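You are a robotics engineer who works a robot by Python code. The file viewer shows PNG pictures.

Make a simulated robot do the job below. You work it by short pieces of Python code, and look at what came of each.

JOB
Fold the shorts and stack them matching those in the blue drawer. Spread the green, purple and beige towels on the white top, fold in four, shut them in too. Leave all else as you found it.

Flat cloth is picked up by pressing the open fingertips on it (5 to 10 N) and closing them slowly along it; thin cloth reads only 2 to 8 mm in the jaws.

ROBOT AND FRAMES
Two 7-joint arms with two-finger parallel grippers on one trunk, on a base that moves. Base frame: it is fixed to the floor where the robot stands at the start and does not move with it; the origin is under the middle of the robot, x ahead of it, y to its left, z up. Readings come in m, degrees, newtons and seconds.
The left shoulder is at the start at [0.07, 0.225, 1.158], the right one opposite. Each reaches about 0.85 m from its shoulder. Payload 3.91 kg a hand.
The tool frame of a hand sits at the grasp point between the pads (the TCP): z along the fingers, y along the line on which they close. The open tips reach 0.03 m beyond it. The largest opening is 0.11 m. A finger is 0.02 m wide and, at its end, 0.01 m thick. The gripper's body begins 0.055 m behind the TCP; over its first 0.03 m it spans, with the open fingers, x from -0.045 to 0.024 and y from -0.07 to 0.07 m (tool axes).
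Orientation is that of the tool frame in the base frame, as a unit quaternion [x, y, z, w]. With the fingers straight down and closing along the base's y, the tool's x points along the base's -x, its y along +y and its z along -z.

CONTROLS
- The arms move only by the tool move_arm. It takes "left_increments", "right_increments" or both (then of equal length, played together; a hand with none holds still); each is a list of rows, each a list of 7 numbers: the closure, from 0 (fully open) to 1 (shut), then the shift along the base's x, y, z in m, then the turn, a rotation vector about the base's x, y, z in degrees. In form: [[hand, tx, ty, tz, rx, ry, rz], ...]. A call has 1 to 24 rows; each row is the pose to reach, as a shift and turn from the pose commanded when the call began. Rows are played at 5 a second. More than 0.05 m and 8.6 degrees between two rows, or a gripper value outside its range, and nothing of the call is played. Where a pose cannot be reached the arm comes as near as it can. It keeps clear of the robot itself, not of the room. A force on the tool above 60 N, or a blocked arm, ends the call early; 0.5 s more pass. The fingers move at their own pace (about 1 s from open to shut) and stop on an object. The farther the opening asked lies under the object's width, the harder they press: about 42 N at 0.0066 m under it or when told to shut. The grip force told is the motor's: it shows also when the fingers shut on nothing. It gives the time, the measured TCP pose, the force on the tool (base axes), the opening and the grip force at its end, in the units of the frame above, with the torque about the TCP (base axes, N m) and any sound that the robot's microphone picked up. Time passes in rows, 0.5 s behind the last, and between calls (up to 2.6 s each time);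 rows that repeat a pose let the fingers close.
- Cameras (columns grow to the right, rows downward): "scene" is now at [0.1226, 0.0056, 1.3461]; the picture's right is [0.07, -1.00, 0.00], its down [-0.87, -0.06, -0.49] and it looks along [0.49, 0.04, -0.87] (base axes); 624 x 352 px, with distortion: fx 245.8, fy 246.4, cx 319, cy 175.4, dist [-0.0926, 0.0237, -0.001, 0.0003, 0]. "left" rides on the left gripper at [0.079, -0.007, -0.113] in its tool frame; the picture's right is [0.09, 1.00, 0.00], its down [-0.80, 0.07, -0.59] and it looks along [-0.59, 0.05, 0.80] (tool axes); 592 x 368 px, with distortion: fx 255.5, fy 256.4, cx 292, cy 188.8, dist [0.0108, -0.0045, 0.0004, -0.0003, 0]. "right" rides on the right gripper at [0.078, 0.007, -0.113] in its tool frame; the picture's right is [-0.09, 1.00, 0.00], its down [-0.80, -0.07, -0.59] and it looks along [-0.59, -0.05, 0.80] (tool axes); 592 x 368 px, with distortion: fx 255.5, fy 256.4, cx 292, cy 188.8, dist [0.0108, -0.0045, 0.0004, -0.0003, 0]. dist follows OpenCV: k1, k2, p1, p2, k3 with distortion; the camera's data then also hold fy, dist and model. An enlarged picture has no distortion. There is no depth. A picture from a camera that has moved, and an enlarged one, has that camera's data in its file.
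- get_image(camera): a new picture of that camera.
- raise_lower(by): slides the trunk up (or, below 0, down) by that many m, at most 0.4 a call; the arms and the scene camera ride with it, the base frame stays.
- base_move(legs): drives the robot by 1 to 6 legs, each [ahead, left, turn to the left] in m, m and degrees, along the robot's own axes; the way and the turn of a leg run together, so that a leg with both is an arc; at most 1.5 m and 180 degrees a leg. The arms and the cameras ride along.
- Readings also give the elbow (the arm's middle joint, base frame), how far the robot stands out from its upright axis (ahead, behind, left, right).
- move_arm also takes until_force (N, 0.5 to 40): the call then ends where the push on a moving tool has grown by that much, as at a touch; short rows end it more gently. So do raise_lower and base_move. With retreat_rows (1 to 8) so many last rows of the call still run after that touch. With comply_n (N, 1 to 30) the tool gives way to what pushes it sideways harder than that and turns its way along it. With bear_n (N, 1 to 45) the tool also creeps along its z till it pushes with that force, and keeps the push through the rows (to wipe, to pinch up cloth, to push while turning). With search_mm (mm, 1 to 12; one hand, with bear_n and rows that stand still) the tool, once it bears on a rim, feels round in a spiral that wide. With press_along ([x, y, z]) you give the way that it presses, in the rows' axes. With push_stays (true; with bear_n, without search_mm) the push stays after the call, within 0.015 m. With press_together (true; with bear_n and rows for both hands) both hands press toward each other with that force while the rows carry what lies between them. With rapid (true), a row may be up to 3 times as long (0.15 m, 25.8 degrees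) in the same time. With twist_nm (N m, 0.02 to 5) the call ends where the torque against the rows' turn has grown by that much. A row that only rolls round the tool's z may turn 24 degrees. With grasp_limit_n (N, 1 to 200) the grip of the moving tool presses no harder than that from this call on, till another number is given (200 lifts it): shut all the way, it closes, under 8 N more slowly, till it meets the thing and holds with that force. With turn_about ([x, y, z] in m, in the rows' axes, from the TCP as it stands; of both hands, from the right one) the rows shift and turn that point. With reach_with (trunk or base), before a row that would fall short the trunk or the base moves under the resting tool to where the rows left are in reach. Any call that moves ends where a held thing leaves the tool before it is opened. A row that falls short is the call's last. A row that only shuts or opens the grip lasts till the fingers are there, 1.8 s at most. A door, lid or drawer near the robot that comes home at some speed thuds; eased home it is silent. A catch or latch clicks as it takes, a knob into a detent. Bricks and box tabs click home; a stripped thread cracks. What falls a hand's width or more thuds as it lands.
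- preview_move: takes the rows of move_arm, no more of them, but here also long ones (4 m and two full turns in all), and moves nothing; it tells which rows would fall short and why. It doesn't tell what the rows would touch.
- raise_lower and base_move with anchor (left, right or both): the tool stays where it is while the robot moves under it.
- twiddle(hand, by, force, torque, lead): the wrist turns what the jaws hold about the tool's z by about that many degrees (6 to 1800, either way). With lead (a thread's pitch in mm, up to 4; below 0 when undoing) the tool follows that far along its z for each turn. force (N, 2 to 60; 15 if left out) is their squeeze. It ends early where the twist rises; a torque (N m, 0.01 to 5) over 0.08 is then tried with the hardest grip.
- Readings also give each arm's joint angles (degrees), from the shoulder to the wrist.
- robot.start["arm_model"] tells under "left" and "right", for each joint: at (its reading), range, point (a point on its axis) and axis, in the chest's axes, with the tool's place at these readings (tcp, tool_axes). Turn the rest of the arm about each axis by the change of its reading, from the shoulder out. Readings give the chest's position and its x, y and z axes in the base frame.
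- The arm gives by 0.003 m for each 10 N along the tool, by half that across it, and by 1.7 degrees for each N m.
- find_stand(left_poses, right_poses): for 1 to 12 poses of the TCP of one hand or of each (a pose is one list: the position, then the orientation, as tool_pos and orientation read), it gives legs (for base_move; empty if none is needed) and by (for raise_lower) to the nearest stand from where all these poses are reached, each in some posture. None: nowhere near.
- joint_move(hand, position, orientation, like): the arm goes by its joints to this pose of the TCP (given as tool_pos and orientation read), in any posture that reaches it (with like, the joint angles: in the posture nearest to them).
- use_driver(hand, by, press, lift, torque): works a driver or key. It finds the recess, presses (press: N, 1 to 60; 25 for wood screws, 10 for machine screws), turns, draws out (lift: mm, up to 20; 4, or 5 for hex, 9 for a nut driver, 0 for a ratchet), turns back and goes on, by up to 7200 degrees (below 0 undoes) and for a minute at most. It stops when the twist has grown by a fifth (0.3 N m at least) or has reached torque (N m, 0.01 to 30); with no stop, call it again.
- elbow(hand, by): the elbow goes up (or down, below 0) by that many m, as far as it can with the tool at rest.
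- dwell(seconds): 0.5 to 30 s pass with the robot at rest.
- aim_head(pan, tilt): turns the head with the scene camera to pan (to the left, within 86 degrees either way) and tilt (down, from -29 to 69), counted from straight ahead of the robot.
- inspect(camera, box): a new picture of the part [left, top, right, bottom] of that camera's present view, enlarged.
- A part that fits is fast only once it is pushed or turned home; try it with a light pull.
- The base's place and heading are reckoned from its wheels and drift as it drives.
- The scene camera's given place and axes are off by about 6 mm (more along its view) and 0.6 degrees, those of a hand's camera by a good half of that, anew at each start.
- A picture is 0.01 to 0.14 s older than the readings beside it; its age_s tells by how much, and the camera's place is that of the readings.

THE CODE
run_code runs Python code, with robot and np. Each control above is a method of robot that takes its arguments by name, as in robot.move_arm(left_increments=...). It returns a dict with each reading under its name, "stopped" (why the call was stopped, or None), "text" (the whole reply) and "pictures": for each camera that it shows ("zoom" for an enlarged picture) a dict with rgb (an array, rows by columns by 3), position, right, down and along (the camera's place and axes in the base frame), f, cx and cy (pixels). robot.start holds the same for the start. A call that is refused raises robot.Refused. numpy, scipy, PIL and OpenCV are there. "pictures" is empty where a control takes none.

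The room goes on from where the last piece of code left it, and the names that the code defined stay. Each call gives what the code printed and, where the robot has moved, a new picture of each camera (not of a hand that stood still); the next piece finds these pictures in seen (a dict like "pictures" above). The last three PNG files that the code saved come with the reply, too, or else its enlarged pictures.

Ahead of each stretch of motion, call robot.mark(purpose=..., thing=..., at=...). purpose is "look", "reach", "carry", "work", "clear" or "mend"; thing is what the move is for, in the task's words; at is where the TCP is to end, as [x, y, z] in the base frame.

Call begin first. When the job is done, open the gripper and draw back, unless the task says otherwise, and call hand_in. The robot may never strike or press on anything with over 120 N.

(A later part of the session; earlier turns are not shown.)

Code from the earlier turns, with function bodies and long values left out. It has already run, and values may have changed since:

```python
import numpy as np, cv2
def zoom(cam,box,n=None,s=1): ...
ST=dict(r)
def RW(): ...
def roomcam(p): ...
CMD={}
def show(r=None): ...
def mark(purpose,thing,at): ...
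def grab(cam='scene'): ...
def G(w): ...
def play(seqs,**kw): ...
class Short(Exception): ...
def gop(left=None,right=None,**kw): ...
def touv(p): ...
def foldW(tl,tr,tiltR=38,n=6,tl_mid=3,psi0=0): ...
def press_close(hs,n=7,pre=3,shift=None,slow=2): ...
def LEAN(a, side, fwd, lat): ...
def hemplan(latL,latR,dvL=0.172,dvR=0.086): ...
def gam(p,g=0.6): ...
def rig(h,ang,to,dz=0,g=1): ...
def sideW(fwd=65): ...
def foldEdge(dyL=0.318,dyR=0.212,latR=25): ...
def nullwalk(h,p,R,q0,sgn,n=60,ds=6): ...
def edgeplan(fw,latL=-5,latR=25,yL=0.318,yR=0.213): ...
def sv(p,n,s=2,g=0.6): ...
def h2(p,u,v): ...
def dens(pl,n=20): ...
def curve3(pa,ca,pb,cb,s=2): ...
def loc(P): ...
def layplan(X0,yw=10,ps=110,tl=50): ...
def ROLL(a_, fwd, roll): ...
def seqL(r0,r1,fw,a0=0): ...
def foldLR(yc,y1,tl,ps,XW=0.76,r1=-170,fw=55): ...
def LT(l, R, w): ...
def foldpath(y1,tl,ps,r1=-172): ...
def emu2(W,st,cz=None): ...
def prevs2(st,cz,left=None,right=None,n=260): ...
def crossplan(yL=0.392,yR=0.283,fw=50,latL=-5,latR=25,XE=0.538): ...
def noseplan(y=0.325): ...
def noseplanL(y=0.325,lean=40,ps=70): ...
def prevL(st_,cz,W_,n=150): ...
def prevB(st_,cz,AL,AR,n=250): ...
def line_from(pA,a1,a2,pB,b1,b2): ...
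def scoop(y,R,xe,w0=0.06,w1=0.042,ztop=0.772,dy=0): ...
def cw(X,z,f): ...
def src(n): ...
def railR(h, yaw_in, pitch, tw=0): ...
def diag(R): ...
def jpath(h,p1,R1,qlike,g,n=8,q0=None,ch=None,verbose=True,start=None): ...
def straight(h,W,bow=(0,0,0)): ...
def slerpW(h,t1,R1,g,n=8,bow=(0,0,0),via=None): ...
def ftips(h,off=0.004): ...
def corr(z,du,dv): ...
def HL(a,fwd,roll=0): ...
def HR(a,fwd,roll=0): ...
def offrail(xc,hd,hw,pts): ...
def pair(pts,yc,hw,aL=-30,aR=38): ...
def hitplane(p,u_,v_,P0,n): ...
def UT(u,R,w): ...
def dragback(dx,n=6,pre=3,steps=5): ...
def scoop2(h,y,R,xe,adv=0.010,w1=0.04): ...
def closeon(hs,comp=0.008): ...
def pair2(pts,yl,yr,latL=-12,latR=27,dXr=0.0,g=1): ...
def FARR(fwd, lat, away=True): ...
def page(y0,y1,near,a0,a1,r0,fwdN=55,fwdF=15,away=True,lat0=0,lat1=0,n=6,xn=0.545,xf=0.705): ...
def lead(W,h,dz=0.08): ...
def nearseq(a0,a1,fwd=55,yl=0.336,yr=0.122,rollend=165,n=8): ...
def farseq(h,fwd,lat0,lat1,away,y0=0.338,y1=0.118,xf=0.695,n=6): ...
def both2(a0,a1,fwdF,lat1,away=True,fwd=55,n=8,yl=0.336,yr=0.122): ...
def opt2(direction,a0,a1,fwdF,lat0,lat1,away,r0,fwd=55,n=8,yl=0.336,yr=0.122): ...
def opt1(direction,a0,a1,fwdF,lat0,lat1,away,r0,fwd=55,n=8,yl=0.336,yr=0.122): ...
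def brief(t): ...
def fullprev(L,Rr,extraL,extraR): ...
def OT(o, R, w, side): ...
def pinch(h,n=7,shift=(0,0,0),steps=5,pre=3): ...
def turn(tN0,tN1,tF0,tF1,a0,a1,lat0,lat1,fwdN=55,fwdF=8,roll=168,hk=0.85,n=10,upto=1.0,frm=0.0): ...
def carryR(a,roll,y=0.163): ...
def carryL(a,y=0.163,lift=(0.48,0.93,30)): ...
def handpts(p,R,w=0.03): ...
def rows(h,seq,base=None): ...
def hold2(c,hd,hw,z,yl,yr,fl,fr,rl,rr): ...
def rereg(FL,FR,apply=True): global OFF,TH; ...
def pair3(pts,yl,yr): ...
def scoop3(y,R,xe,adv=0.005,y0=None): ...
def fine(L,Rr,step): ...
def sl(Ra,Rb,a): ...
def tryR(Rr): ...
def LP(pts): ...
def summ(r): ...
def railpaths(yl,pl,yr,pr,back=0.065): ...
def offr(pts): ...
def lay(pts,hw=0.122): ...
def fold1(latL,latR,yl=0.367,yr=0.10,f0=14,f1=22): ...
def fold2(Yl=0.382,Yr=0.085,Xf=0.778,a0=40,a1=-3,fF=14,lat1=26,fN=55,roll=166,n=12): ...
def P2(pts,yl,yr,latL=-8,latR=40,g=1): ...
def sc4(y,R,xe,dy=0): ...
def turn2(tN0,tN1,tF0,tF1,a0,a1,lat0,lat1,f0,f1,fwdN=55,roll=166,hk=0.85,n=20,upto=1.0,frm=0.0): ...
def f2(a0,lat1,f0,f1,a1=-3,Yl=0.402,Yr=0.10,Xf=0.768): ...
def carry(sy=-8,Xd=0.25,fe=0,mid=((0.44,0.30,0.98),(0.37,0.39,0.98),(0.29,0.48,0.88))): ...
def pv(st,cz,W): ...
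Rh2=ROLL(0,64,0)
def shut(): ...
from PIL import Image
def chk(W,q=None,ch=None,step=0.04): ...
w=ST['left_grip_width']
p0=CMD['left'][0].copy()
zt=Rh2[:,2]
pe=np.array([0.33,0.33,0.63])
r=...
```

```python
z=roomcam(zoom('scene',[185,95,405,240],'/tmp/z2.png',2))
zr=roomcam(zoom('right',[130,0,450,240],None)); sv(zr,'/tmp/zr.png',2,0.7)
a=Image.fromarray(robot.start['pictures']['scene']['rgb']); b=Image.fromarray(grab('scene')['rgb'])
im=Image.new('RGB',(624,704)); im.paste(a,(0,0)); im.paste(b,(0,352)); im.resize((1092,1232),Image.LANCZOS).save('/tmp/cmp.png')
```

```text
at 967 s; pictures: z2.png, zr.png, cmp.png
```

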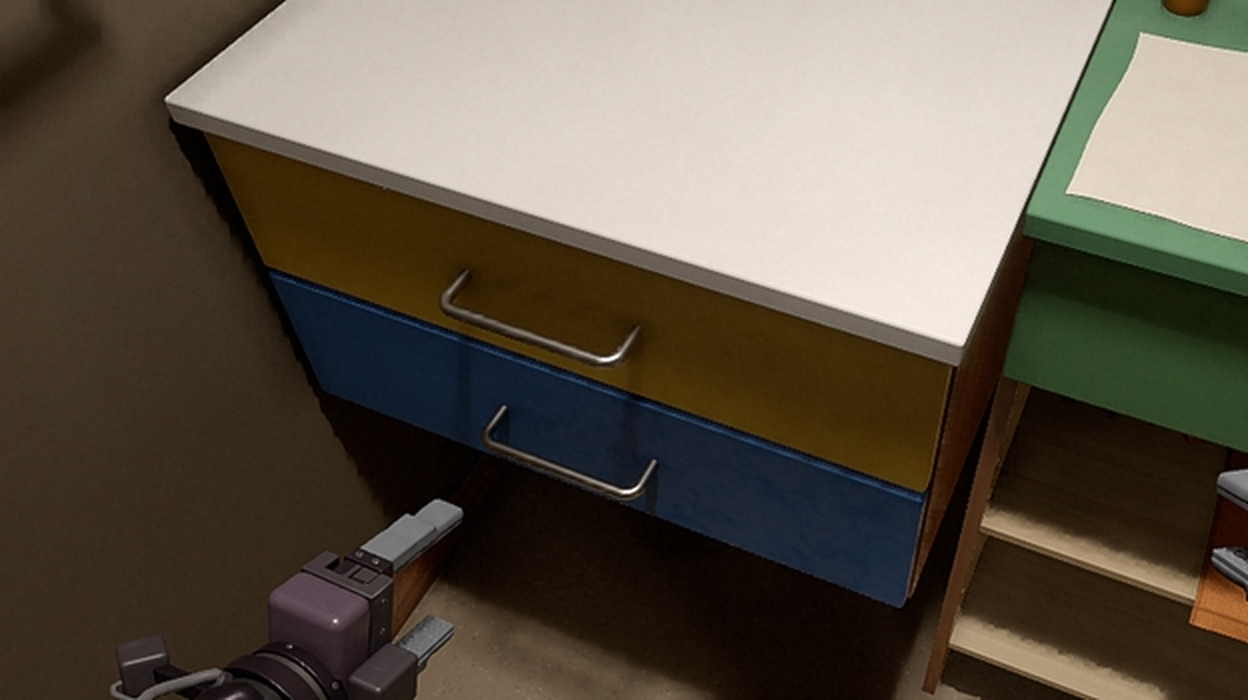

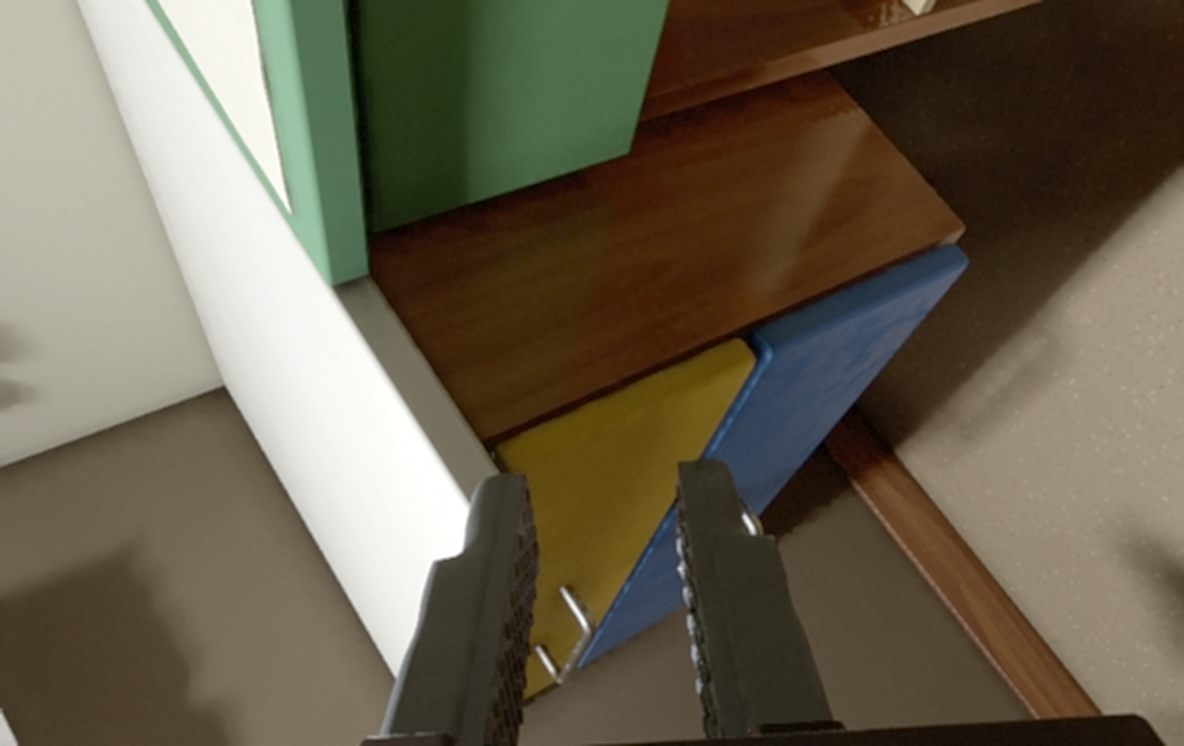

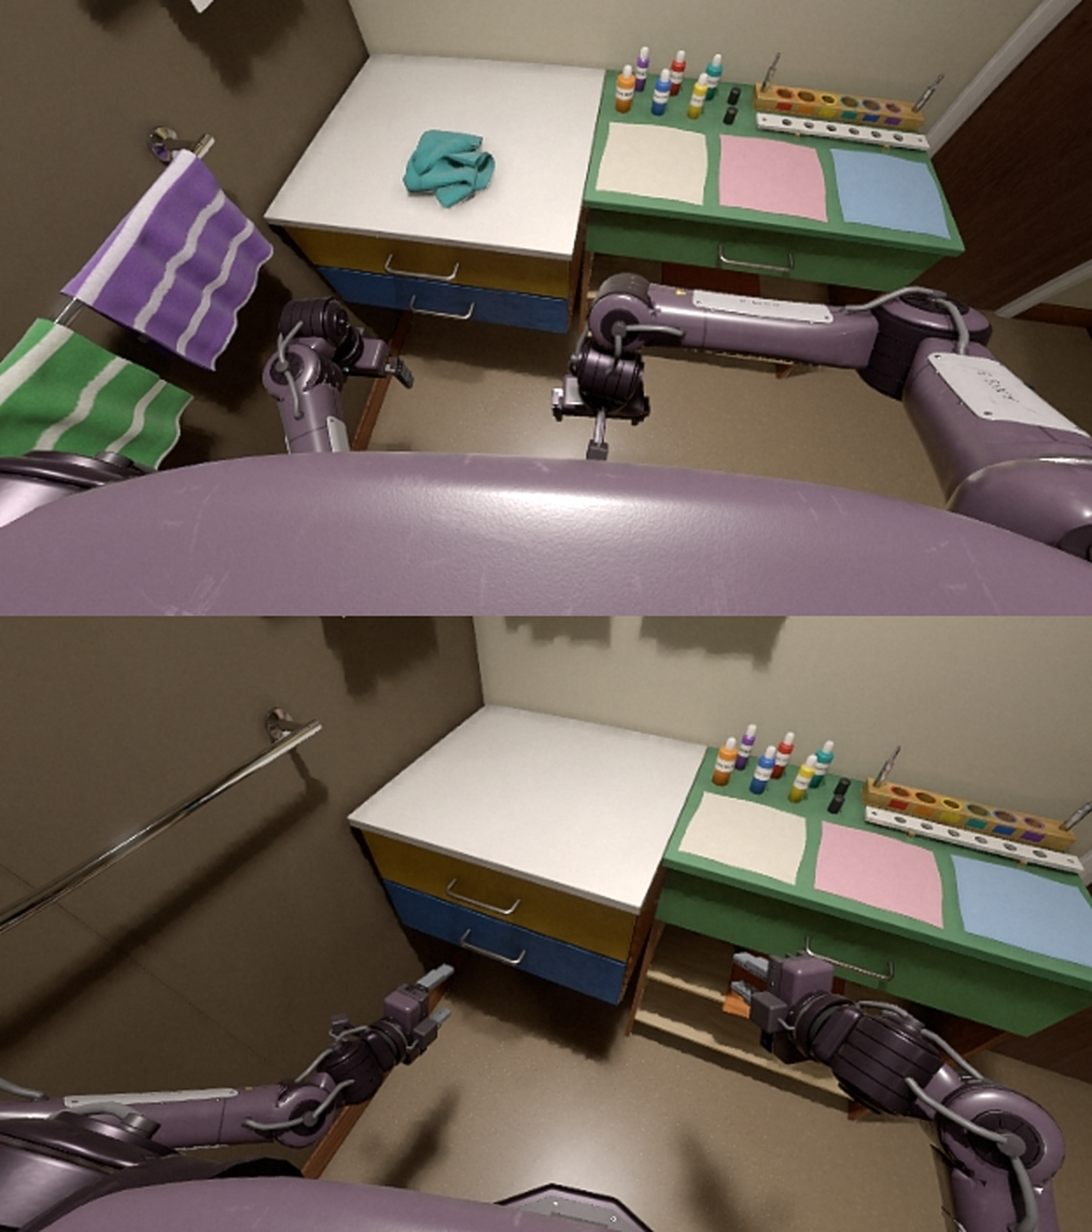

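Request:
hand_in()

```text
Handed in.
```

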